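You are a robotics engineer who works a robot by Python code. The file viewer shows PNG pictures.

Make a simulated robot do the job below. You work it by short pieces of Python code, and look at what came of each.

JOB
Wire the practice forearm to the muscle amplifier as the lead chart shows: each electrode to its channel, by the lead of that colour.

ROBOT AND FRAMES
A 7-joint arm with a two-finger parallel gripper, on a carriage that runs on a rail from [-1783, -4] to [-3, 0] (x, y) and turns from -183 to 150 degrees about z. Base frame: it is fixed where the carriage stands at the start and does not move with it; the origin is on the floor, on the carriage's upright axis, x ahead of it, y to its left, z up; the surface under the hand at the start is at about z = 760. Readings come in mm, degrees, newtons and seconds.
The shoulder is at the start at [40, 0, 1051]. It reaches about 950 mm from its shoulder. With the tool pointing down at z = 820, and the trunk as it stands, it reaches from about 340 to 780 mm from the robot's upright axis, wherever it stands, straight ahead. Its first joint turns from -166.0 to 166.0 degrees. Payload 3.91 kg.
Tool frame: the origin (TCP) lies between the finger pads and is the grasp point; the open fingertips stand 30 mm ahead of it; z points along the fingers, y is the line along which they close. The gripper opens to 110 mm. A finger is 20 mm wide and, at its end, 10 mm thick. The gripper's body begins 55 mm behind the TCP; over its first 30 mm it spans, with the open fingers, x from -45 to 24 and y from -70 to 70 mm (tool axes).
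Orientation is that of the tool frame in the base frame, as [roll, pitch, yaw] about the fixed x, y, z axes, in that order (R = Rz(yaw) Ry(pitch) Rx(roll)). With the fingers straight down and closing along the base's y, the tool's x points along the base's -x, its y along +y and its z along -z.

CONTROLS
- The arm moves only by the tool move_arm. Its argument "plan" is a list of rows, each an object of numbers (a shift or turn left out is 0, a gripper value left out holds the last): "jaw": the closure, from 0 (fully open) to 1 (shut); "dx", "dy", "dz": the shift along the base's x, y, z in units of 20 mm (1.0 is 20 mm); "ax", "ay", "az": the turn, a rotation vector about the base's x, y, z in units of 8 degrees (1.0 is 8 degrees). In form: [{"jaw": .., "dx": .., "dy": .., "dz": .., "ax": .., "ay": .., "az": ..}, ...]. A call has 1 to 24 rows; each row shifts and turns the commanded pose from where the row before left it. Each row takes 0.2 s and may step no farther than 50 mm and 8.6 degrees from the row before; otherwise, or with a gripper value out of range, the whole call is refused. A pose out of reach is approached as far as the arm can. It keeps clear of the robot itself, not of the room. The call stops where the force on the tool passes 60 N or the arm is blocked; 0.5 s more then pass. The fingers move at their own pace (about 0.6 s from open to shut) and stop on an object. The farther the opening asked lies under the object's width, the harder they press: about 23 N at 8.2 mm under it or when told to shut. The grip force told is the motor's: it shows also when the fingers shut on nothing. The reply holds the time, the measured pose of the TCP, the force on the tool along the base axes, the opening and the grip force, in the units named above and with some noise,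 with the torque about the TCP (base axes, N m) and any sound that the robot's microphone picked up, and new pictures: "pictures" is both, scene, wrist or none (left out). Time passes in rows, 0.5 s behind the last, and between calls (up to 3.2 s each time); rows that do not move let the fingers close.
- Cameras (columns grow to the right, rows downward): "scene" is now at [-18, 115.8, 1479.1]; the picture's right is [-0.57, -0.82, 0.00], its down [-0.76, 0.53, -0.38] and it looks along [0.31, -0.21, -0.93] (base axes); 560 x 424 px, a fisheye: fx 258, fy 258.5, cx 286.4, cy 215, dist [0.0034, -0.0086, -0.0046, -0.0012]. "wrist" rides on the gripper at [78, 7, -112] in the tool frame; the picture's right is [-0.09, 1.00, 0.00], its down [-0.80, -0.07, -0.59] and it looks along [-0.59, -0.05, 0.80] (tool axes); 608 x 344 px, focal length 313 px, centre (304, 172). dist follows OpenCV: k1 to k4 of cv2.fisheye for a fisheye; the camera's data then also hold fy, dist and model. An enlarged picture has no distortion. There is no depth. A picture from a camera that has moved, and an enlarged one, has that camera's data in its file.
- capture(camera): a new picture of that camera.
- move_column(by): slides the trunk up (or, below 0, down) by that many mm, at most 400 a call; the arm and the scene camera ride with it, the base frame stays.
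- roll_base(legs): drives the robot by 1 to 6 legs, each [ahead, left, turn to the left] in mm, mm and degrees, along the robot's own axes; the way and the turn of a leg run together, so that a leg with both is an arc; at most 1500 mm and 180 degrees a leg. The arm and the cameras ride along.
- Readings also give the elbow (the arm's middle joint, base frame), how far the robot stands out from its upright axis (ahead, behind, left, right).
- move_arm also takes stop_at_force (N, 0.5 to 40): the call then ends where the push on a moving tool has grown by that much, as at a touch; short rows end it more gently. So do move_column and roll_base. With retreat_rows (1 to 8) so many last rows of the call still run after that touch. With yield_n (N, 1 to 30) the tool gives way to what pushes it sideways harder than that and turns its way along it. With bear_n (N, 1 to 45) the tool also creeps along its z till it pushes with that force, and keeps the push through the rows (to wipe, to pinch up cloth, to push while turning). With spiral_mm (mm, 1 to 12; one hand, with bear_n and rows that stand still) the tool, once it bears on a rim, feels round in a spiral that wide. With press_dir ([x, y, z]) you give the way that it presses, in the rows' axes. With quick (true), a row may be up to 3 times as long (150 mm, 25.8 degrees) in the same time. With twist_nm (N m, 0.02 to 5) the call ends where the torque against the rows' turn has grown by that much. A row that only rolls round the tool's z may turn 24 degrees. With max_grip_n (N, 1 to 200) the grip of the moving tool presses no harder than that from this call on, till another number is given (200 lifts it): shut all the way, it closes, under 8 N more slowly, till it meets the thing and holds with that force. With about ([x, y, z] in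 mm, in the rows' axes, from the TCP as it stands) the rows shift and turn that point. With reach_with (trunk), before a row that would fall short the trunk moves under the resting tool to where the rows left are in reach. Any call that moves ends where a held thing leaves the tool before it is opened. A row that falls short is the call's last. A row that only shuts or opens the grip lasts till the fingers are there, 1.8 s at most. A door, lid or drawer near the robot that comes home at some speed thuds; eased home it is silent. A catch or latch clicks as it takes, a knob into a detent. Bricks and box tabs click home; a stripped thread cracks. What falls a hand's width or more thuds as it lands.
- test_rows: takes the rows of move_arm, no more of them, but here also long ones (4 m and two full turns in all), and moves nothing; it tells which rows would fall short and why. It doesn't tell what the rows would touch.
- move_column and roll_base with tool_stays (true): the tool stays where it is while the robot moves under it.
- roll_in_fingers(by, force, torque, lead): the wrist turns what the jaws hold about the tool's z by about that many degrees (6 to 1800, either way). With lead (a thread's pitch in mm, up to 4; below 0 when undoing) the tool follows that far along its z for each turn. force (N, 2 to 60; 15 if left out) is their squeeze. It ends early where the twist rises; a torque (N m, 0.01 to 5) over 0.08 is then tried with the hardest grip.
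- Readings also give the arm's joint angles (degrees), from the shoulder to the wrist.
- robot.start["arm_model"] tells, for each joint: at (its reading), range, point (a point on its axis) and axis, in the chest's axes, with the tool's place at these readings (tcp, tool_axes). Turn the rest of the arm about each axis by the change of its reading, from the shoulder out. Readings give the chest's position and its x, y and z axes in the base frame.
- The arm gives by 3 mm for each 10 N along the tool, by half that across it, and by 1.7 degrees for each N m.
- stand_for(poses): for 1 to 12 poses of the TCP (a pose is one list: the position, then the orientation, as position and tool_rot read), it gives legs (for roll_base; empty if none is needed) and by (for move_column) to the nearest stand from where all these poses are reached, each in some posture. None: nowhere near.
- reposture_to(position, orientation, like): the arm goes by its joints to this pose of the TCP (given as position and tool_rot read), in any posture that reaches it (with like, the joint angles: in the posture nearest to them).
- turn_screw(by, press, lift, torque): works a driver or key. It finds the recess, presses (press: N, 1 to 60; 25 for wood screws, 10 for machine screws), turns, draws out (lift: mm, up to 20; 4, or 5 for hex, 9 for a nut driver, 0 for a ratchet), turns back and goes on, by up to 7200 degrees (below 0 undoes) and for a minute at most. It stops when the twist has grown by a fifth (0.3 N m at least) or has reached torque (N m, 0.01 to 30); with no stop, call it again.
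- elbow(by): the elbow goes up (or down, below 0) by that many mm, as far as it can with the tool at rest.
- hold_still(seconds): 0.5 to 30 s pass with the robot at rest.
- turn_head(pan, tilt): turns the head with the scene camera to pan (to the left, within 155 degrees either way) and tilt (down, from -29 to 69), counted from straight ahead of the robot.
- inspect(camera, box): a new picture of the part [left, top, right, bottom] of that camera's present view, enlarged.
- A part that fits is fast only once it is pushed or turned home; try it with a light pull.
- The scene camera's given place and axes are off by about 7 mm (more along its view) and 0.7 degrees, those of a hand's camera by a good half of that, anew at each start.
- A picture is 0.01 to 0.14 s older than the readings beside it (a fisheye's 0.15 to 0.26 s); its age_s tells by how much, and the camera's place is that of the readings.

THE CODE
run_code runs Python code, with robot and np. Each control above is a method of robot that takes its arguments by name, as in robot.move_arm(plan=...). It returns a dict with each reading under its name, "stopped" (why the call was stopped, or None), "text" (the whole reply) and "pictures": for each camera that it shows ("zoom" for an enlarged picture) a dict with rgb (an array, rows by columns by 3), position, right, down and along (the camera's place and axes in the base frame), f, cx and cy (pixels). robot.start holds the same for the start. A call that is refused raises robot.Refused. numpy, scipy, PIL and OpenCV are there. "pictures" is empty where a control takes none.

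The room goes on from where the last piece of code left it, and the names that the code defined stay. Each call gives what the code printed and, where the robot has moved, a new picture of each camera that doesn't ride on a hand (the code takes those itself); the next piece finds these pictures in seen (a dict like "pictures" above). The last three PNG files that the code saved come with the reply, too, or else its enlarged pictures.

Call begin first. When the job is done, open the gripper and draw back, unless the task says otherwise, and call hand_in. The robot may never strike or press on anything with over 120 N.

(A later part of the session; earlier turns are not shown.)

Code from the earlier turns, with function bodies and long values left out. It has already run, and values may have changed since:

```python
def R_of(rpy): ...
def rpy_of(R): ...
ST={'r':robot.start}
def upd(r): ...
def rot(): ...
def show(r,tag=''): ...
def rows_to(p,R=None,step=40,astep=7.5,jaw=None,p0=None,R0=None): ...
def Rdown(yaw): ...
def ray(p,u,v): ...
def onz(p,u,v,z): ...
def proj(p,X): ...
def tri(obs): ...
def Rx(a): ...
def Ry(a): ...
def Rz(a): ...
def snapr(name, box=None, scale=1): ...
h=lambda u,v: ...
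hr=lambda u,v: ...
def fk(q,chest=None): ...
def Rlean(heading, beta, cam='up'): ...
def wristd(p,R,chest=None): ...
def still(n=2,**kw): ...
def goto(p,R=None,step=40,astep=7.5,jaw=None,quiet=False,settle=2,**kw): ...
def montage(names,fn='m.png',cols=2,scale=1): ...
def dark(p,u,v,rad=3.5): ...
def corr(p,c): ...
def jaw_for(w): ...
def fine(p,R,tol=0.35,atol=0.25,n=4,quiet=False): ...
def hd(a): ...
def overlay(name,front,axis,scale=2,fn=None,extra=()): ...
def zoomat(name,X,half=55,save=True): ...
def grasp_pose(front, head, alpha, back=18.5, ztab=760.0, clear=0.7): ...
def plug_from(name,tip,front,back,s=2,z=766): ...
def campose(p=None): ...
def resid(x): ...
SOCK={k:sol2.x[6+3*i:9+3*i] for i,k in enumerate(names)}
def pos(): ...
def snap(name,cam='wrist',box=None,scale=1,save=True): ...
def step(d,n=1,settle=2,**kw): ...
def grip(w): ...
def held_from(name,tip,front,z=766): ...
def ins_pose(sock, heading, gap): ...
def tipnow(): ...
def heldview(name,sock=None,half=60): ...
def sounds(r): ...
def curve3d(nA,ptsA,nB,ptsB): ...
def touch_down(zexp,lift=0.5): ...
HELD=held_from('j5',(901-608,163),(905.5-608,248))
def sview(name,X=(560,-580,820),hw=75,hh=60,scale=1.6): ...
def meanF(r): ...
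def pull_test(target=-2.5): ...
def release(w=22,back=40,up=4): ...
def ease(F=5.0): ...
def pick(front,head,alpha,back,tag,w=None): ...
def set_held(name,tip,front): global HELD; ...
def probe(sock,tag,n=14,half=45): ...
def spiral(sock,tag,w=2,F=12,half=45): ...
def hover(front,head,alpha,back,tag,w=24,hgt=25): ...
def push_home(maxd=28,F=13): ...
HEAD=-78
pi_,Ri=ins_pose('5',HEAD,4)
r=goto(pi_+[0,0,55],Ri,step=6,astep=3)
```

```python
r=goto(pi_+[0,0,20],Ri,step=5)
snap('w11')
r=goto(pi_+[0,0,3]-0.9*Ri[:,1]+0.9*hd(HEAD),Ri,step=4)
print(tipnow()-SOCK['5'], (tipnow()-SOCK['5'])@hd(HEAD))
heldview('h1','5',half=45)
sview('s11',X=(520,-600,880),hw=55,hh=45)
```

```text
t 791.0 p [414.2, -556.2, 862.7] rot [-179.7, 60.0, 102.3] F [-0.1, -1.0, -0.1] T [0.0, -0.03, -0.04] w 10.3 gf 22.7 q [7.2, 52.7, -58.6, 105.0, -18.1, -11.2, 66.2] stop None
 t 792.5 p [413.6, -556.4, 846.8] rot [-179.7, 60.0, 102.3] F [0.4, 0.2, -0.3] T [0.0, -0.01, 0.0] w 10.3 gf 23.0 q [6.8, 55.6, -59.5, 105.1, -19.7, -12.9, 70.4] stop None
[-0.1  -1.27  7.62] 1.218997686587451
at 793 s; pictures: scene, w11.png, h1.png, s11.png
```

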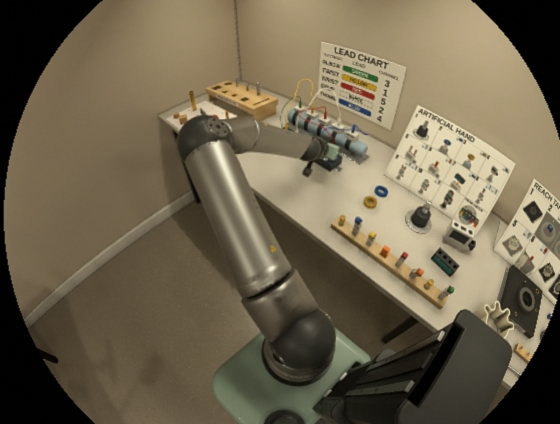

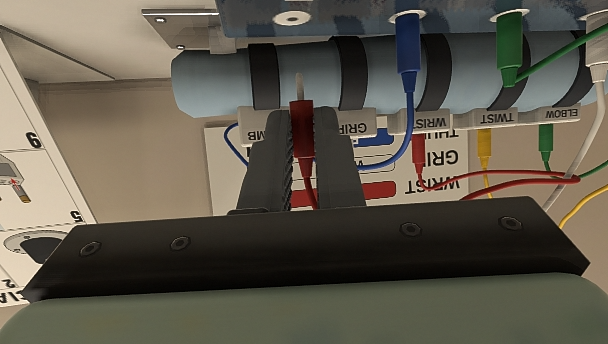

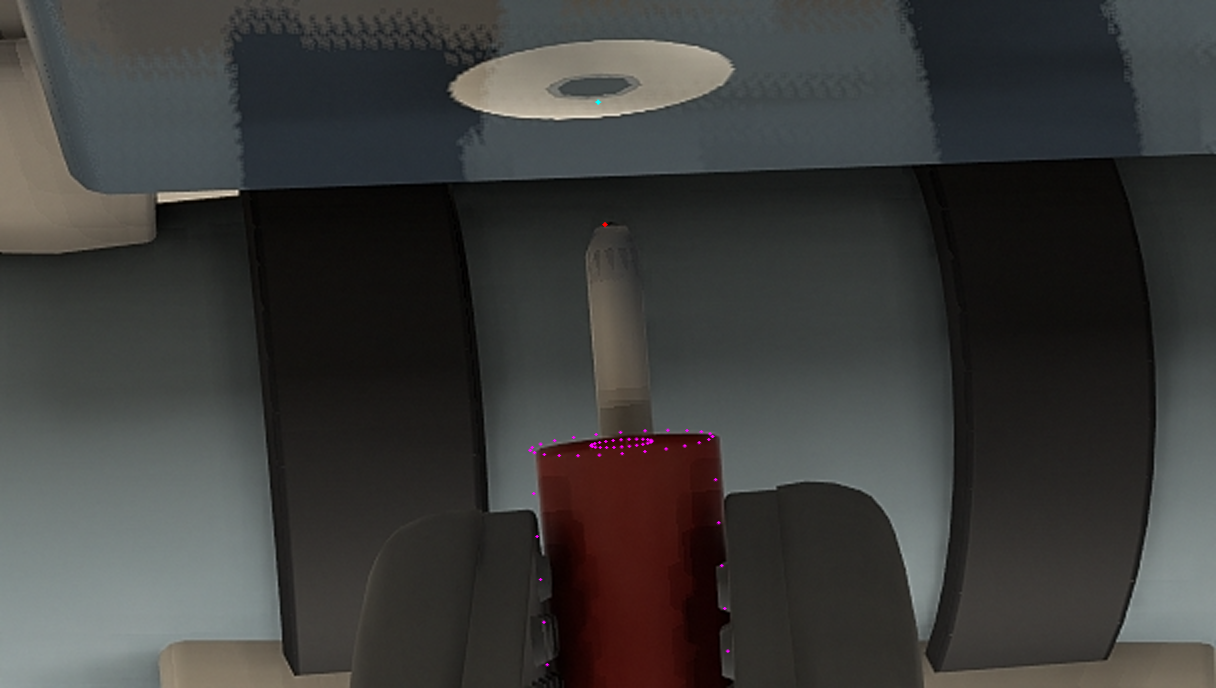

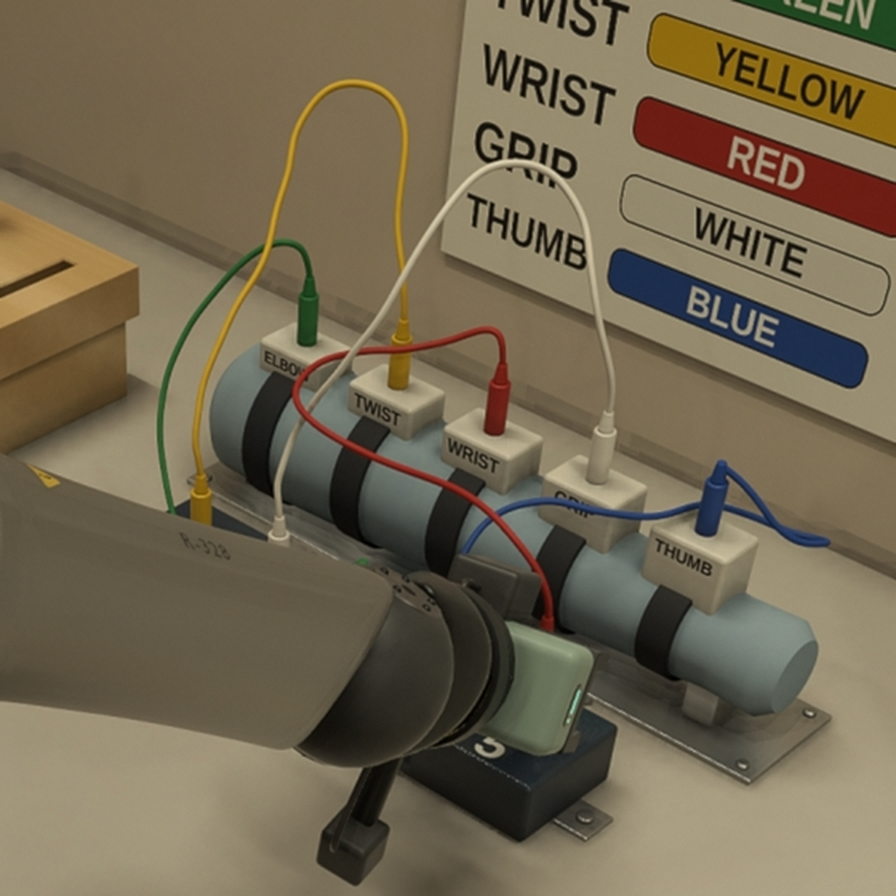

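```python
r=step(-0.3*rot()[:,1]+np.array([0,0,-4.5]),3); show(r)
print(tipnow()-SOCK['5'], (tipnow()-SOCK['5'])@hd(HEAD))
heldview('h2','5',half=45)
probe('5','h3')
```

```text
t 793.6 p [413.5, -556.3, 842.2] rot [-179.7, 60.0, 102.3] F [-0.7, -0.3, -0.3] T [0.01, 0.01, 0.0] w 10.3 gf 22.5 q [6.7, 56.3, -59.5, 105.1, -19.2, -13.3, 70.5] stop None
[ 0.63 -0.83  3.02] 0.9464212166325187
 t 796.0 p [412.6, -556.1, 837.1] rot [-179.9, 60.1, 102.2] F [0.3, -1.1, 0.7] T [-0.08, -0.04, 0.0] w 10.3 gf 22.2 q [6.7, 57.0, -59.6, 105.4, -18.5, -13.9, 70.4] stop stopped in row 9: the force on the tool changed by as much as was asked; the commanded pose now lies on the row's line, as far along as the tool got
[-1.03 -0.81 -1.97]
at 796 s; pictures: scene, h2.png, h3.png
```

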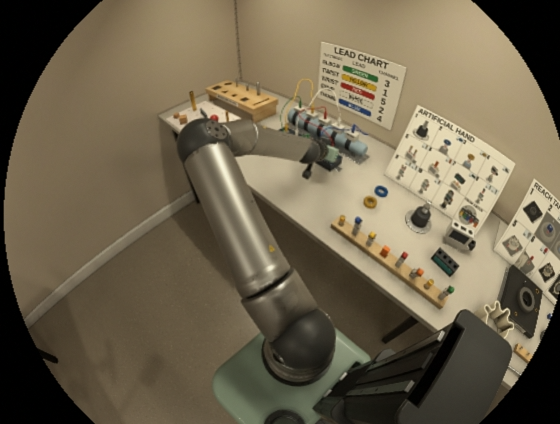

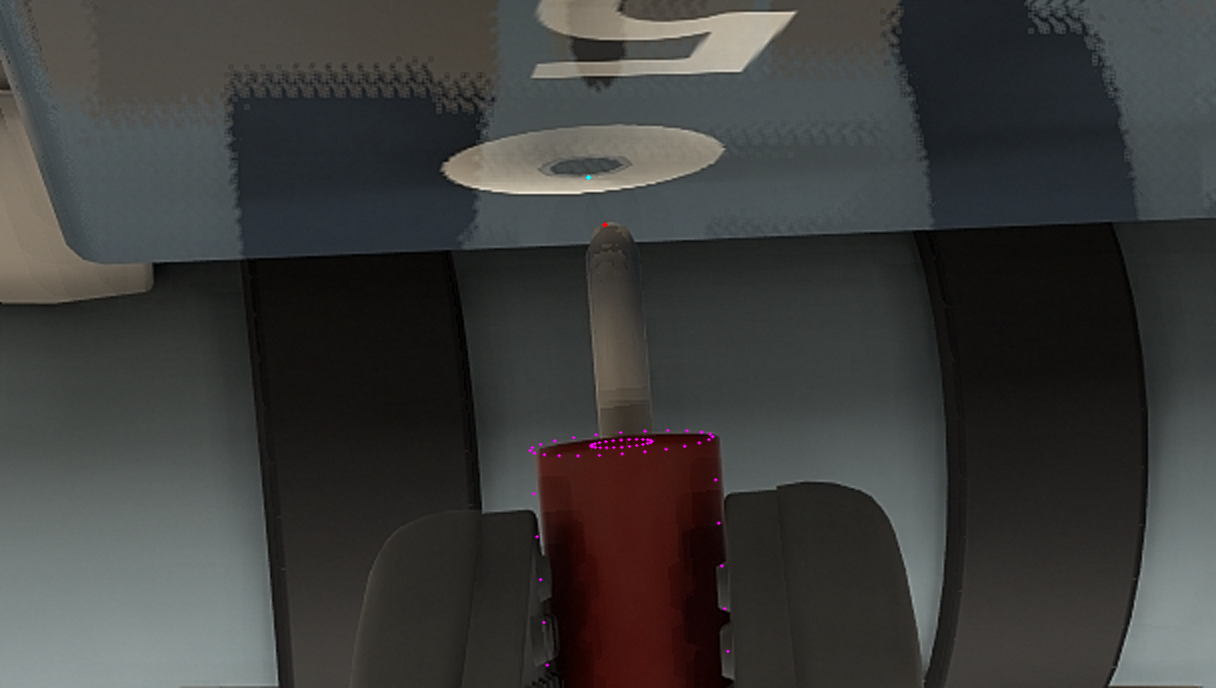

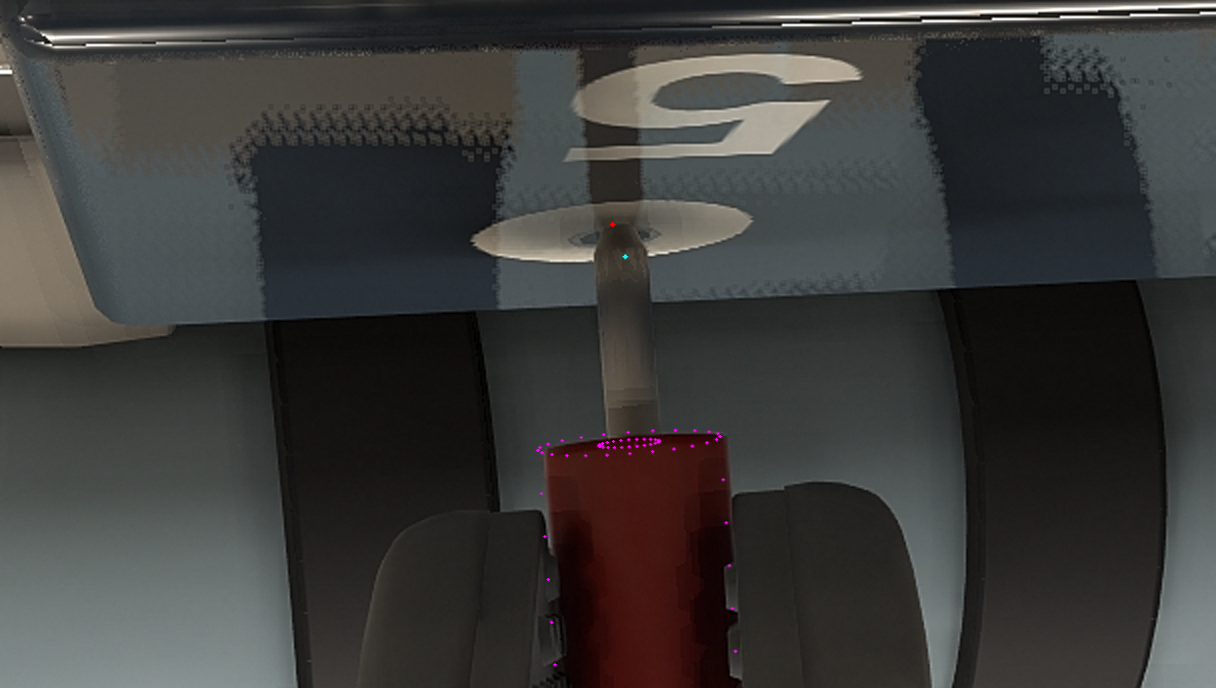

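```python
p=zoomat('h4',tipnow(),half=29,save=False)
from PIL import Image
a=p['rgb']; print(a.shape)
u,v=proj(p,p['tcp']+p['R']@HELD['tip']); print(u,v)
c=Image.fromarray(a[int(v)-100:int(v)+140,int(u)-240:int(u)+240]).resize((1200,600),Image.LANCZOS); c.save('h4c.png')
print(meanF(still(4)))
```

```text
(344, 608, 3)
316.70312844864617 176.19050538221745
[ 0.06 -0.32  1.13]
at 797 s; pictures: scene, h4c.png
```

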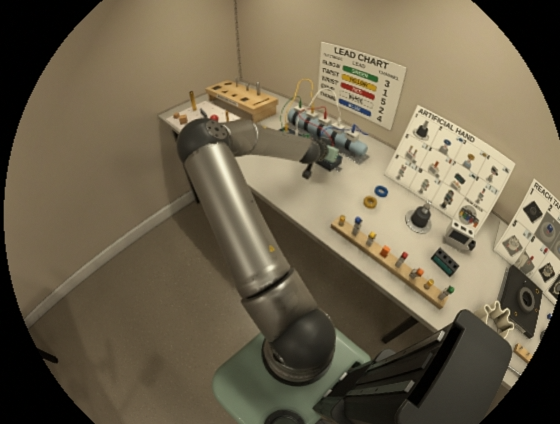

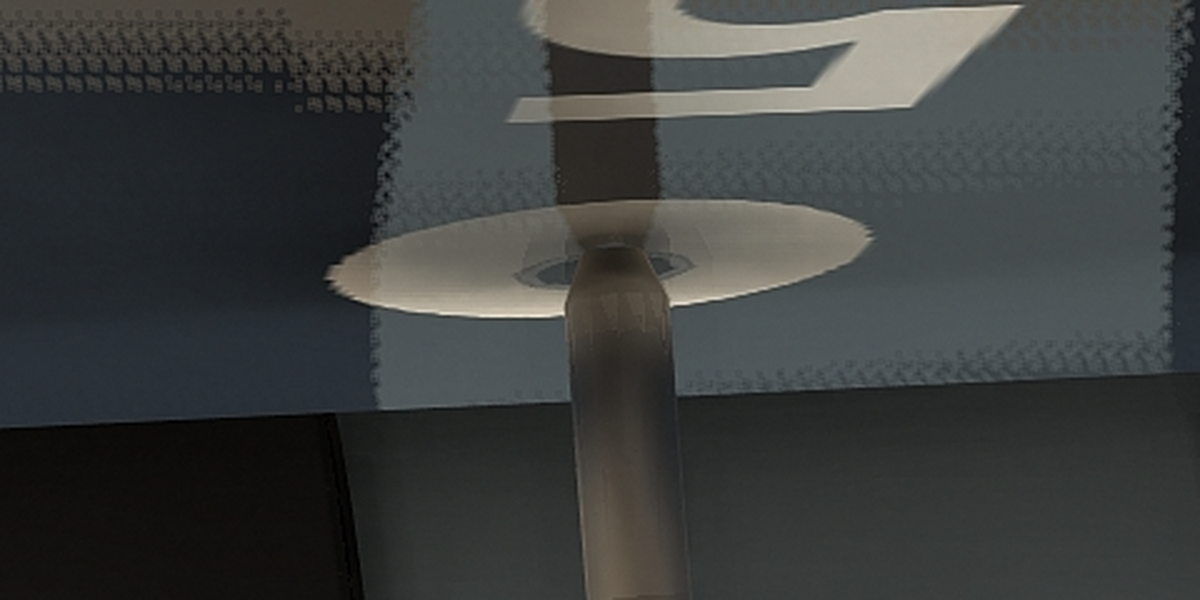

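```python
r=step([0,0,2.0],2); 
r=step(2.0*hd(HEAD)-0.3*rot()[:,1],2); show(r)
heldview('h5','5',half=35)
probe('5','h6',n=8,half=35)
```

```text
t 798.6 p [413.7, -557.6, 839.1] rot [-179.8, 60.0, 102.3] F [-0.1, -0.4, -0.4] T [0.01, -0.01, 0.01] w 10.3 gf 23.3 q [7.0, 56.6, -59.4, 105.1, -18.9, -13.5, 70.3] stop None
 t 800.5 p [413.2, -558.3, 832.9] rot [-179.8, 60.2, 102.3] F [0.7, 0.2, 3.2] T [-0.06, 0.01, 0.0] w 10.3 gf 23.7 q [7.0, 57.7, -59.5, 105.0, -18.1, -14.2, 70.4] stop None
[-0.35 -3.13 -5.84]
at 801 s; pictures: scene, h5.png, h6.png
```

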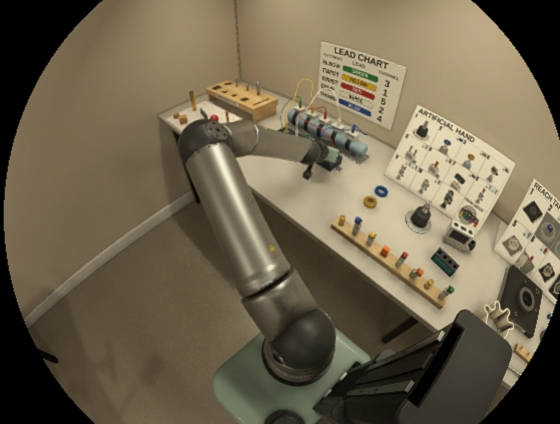

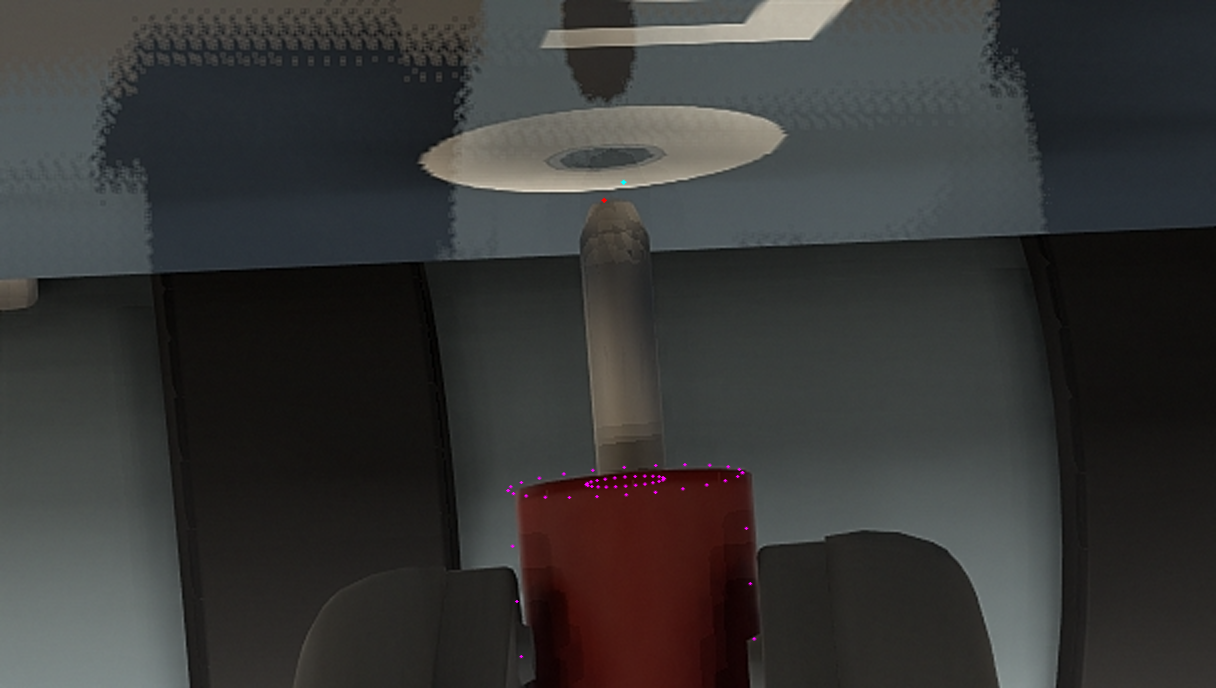

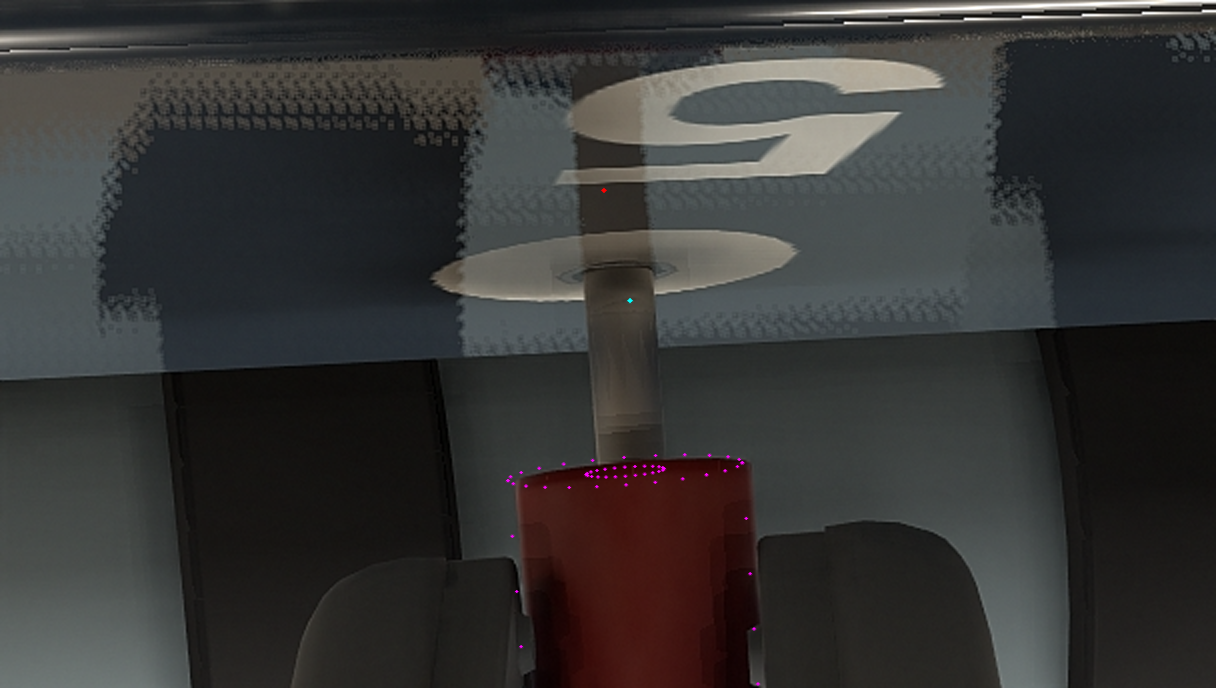

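```python
ok=push_home(maxd=21,F=13); print(ok, tipnow()-SOCK['5'])
heldview('h7','5',half=35)
```

```text
push -3.2 [ 0.48 -0.34  3.06] [] False
  push -4.3 [-0.11 -0.4   5.88] [] False
  push -7.4 [-1.18  1.    7.3 ] [] False
  push -10.4 [-0.23 -0.76  7.12] ['heard: snap'] False
  push -11.0 [-0.04 -0.02 13.23] [] False
True [ -0.28  -2.98 -16.48]
at 811 s; pictures: scene, h7.png
```

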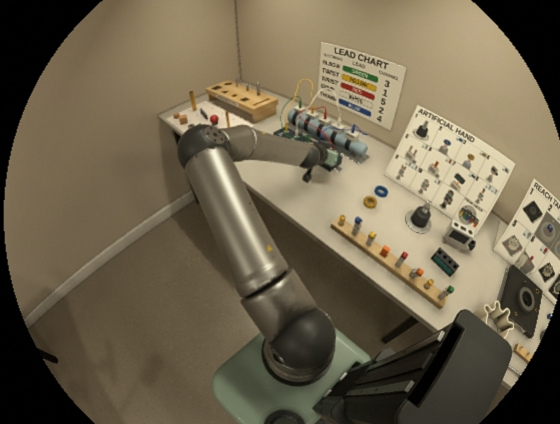

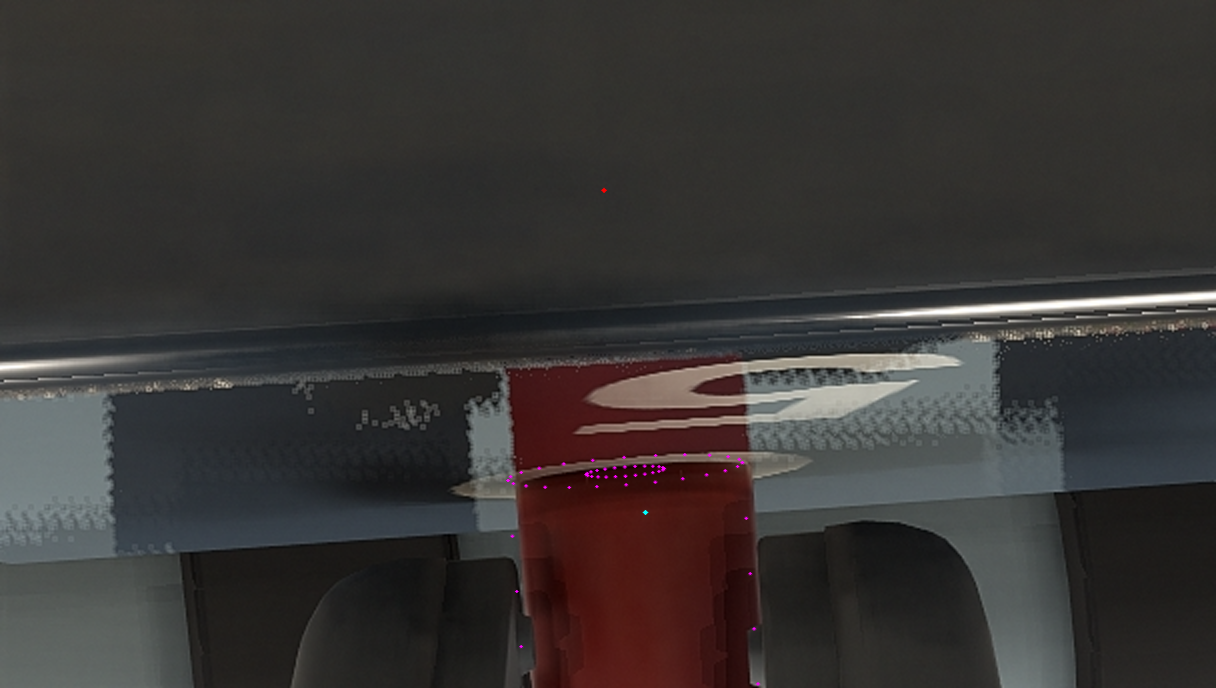

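```python
ease()
sview('s12',X=(520,-600,880),hw=55,hh=45)
release(back=38,up=-4)
zoomat('z5',np.array(SOCK['5'])+[0,0,12],half=35)
snap('w12')
```

```text
eased to [-1.26  1.35  5.47]
grip t 814.1 p [412.1, -558.0, 822.4] rot [179.9, 60.4, 101.9] F [-0.7, -0.5, -0.4] T [0.05, -0.02, 0.01] w 22.7 gf 0.0 q [6.8, 59.4, -59.6, 105.2, -16.3, -15.3, 70.4] stop None
 t 815.6 p [407.0, -525.8, 837.2] rot [179.7, 60.5, 101.9] F [0.2, -0.9, -0.4] T [-0.01, -0.02, -0.01] w 22.7 gf 0.1 q [1.4, 56.9, -62.3, 111.0, -15.1, -15.8, 69.2] stop None
['mean force: [0.03, 0.01, 0.05]']
at 816 s; pictures: scene, s12.png, z5.png, w12.png
```

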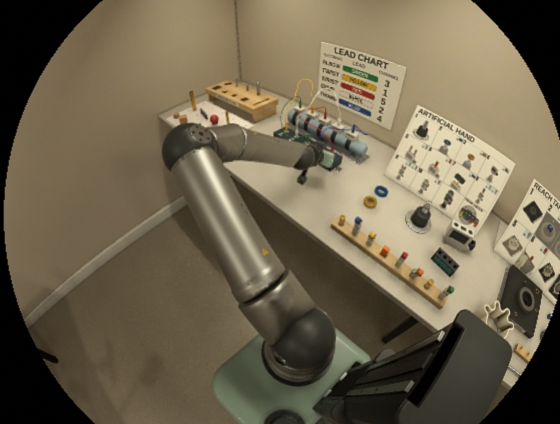

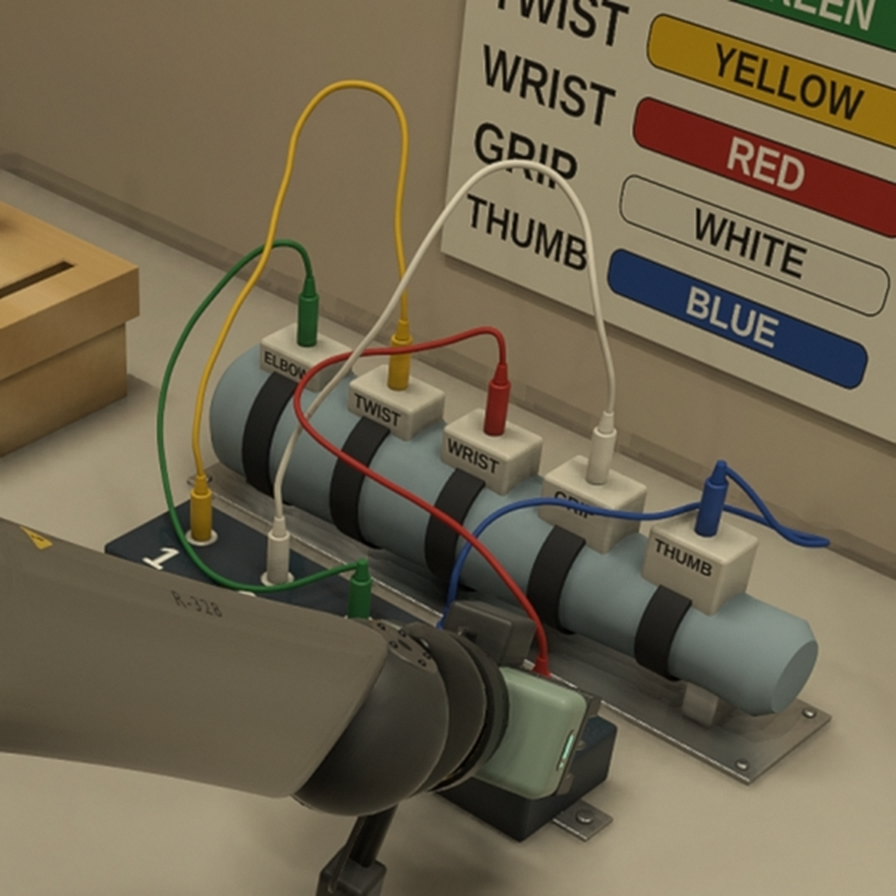

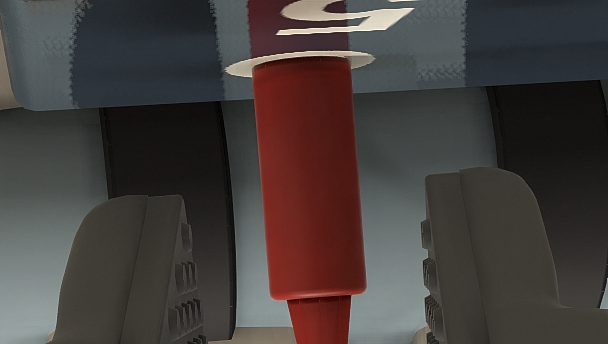

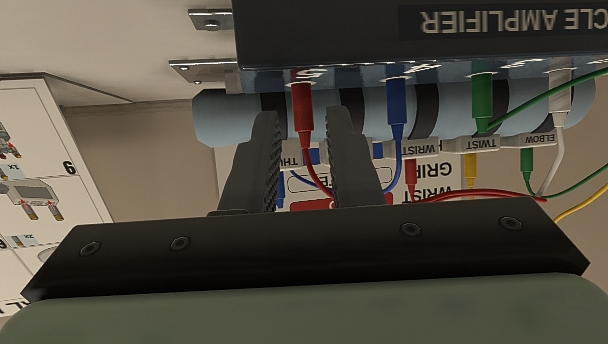

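```python
r=goto([405,-480,850],rot(),step=10)
r=goto([530,-470,848],Rlean(-85,60,'low'),step=15,astep=3,jaw=0.0)
snap('f0')
ims=[]
for k in '54321':
    p=zoomat('fz'+k,np.array(SOCK[k])+[0,0,14],half=29,save=False); ims.append(p['rgb'][:,184:424])
Image.fromarray(np.concatenate(ims,1)[::-1,::-1].copy()).save('amp.png')
```

```text
t 817.2 p [404.6, -478.2, 850.2] rot [179.8, 60.3, 101.8] F [-0.2, -0.2, 0.5] T [-0.01, 0.0, 0.01] w 22.7 gf 0.1 q [-6.8, 54.7, -66.0, 117.6, -12.8, -15.2, 68.1] stop None
 t 819.5 p [529.5, -472.7, 846.6] rot [-179.8, 59.8, 95.4] F [0.4, -0.3, -0.1] T [-0.04, 0.0, 0.06] w 109.5 gf 0.1 q [-7.2, 62.3, -62.3, 94.3, -5.7, 10.8, 72.2] stop None
at 820 s; pictures: scene, f0.png, amp.png
```

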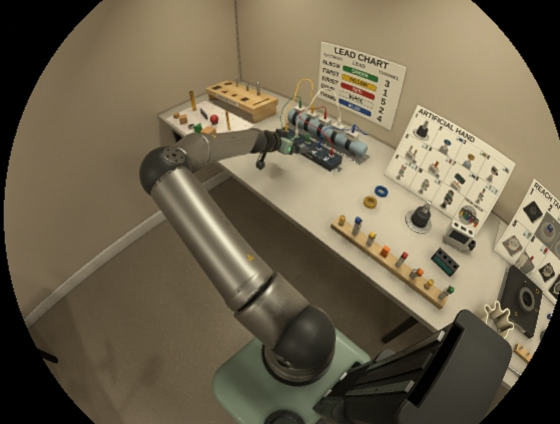

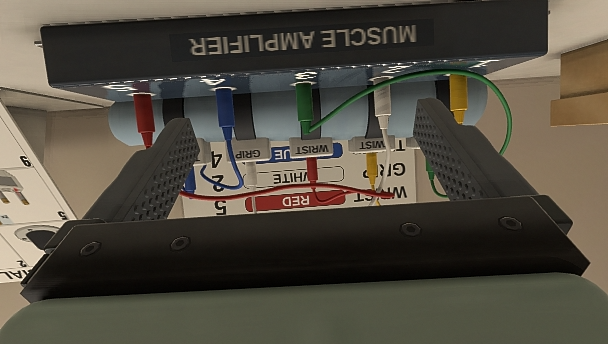

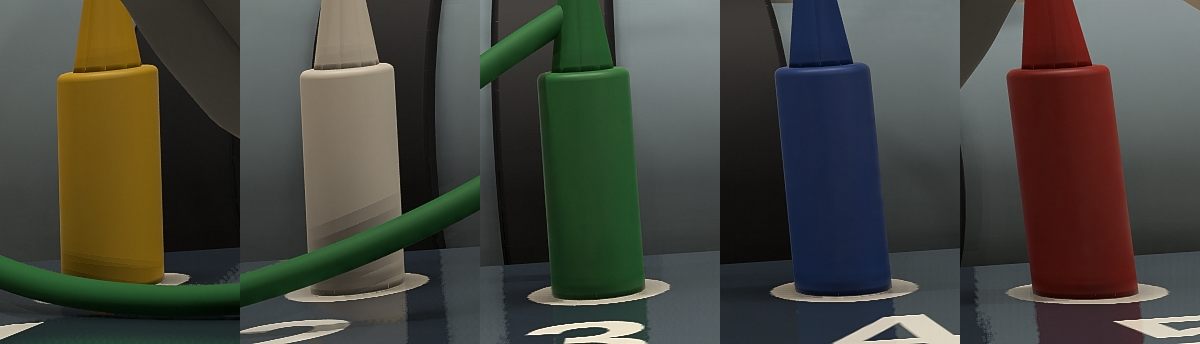

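```python
r=goto([535,-470,912],Rlean(-85,60,'low'),step=12,astep=3)
snap('f1')
ims=[]
for k in ['THUMB','GRIP','WRIST','TWIST','ELBOW']:
    p=zoomat('fz'+k,np.array(SOCK[k])+[0,0,8],half=29,save=False); ims.append(p['rgb'][:,184:424])
Image.fromarray(np.concatenate(ims,1)[::-1,::-1].copy()).save('el.png')
```

```text
t 821.2 p [534.4, -467.4, 912.5] rot [179.5, 60.1, 94.6] F [0.5, 0.4, -0.1] T [-0.01, 0.02, -0.02] w 109.5 gf 0.0 q [-8.3, 55.1, -63.5, 92.6, -9.3, 16.6, 70.2] stop None
at 821 s; pictures: scene, f1.png, el.png
```

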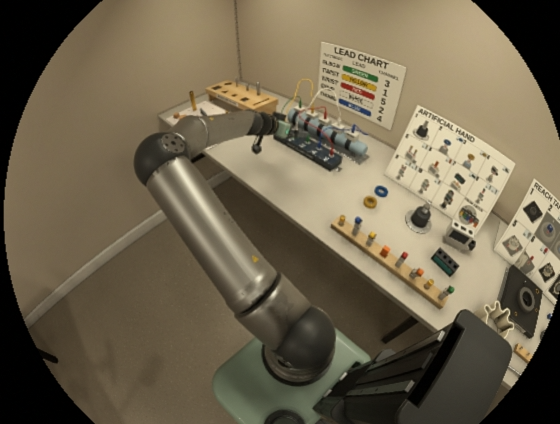

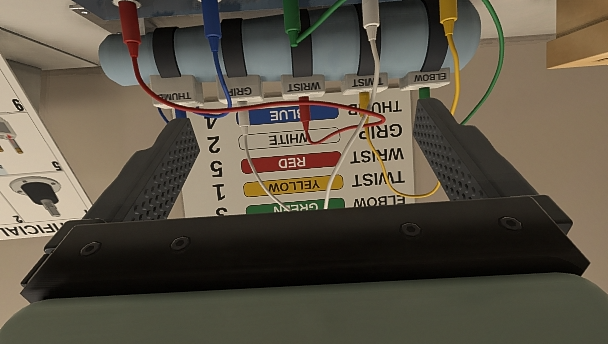

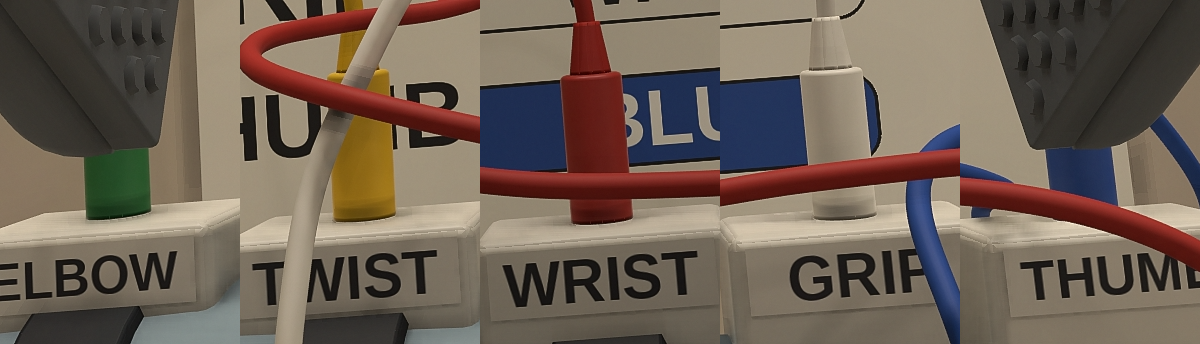

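```python
r=goto([500,-465,935],Rlean(-88,60,'low'),step=12,astep=3)
ims=[]
for k in ['THUMB','GRIP','WRIST','TWIST','ELBOW']:
    p=zoomat('fz'+k,np.array(SOCK[k])+[0,0,8],half=29,save=False); ims.append(p['rgb'][:,184:424])
Image.fromarray(np.concatenate(ims,1)[::-1,::-1].copy()).save('el2.png')
r=goto([530,-330,1000],Rlean(-82,50,'low'),step=20,astep=3)
r=upd(robot.hold_still(seconds=5)); show(r); print(sounds(r))
p=snap('f2',save=False); Image.fromarray(p['rgb'][::-1,::-1].copy()).resize((1216,688),Image.LANCZOS).save('f2r.png')
sview('s13',X=(500,-640,900),hw=70,hh=56)
```

```text
t 822.5 p [500.4, -464.7, 934.4] rot [179.9, 60.0, 91.9] F [-0.6, -0.5, -0.1] T [-0.01, 0.05, -0.02] w 109.5 gf 0.0 q [-10.4, 51.9, -66.4, 96.5, -9.9, 17.9, 69.4] stop None
 t 824.7 p [530.4, -330.0, 1000.0] rot [-179.6, 50.1, 97.9] F [-0.6, 0.0, -0.6] T [-0.01, 0.01, 0.02] w 109.5 gf 0.0 q [-26.9, 36.1, -66.9, 98.9, -13.0, 34.1, 65.5] stop None
 t 829.7 p [530.4, -329.9, 1000.0] rot [-179.6, 50.1, 97.9] F [0.0, 0.5, 1.0] T [0.05, 0.04, 0.01] w 109.5 gf 0.0 q [-26.9, 36.1, -66.9, 98.9, -13.0, 34.1, 65.5] stop None
['mean force: [0.08, -0.06, -0.08]']
at 830 s; pictures: scene, el2.png, f2r.png, s13.png
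```

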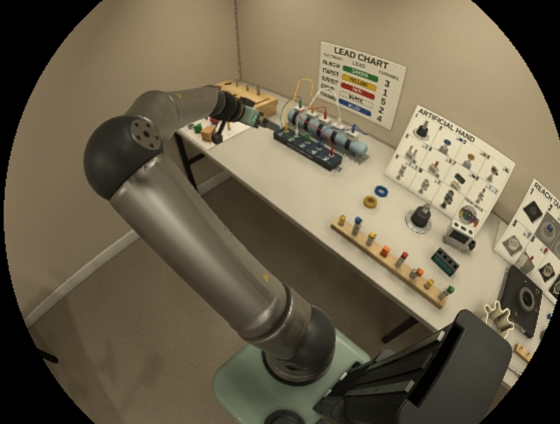

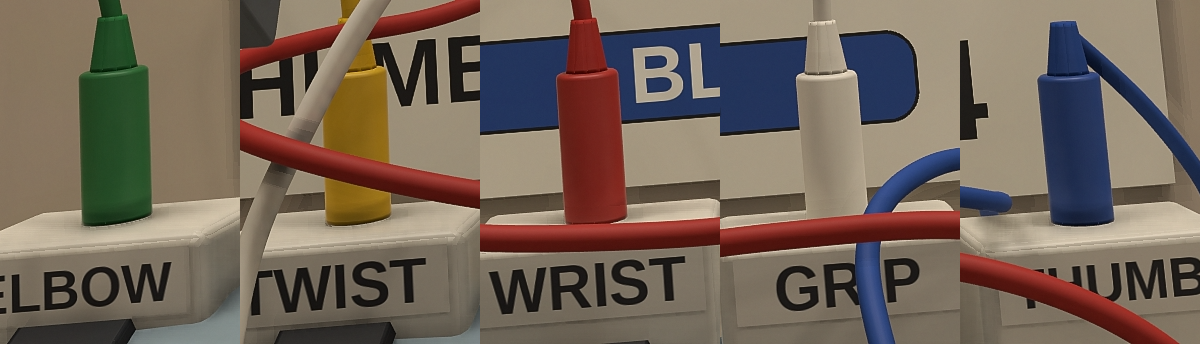

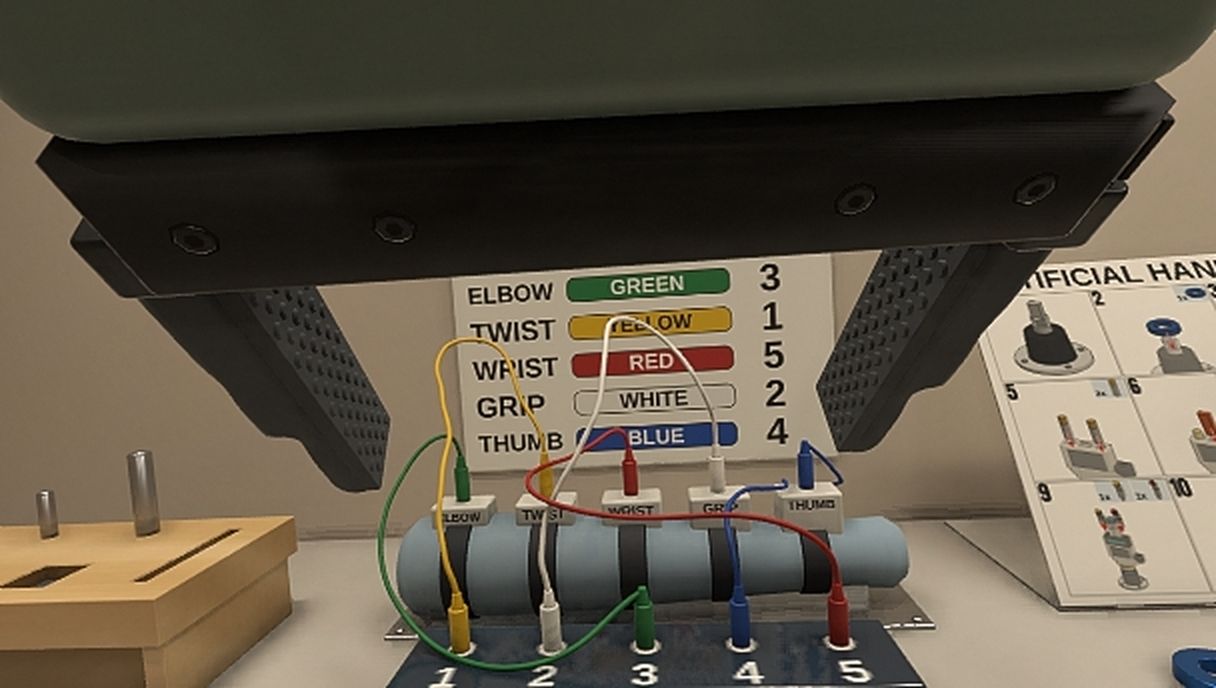

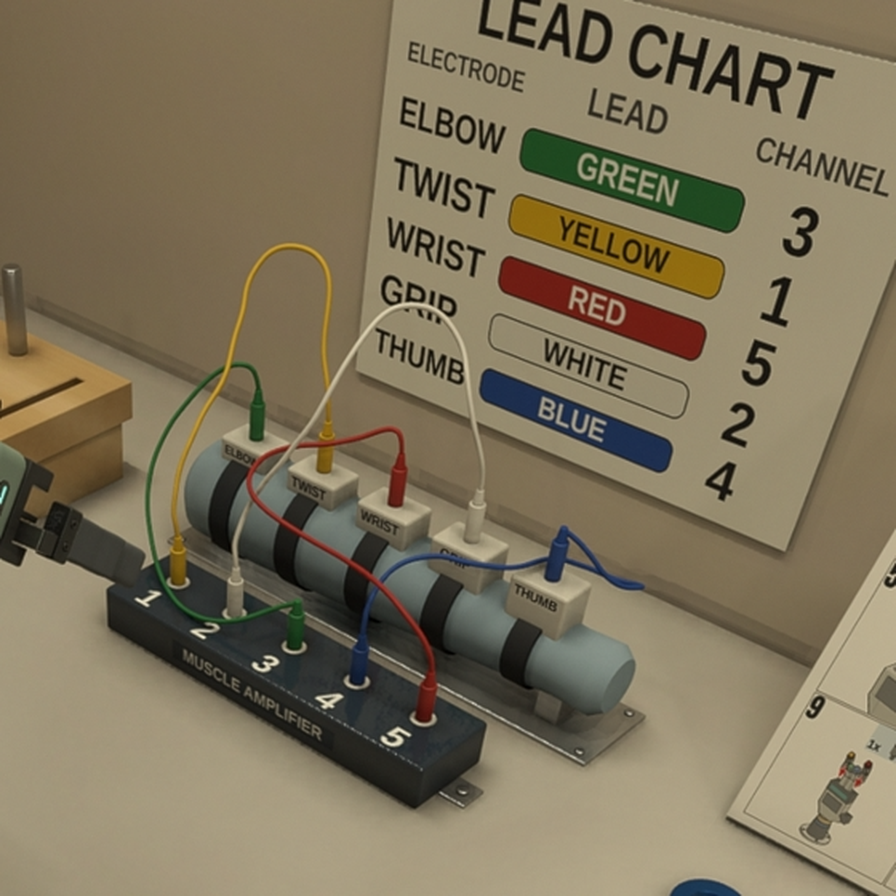

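Request:
hand_in()

```text
Handed in.
```

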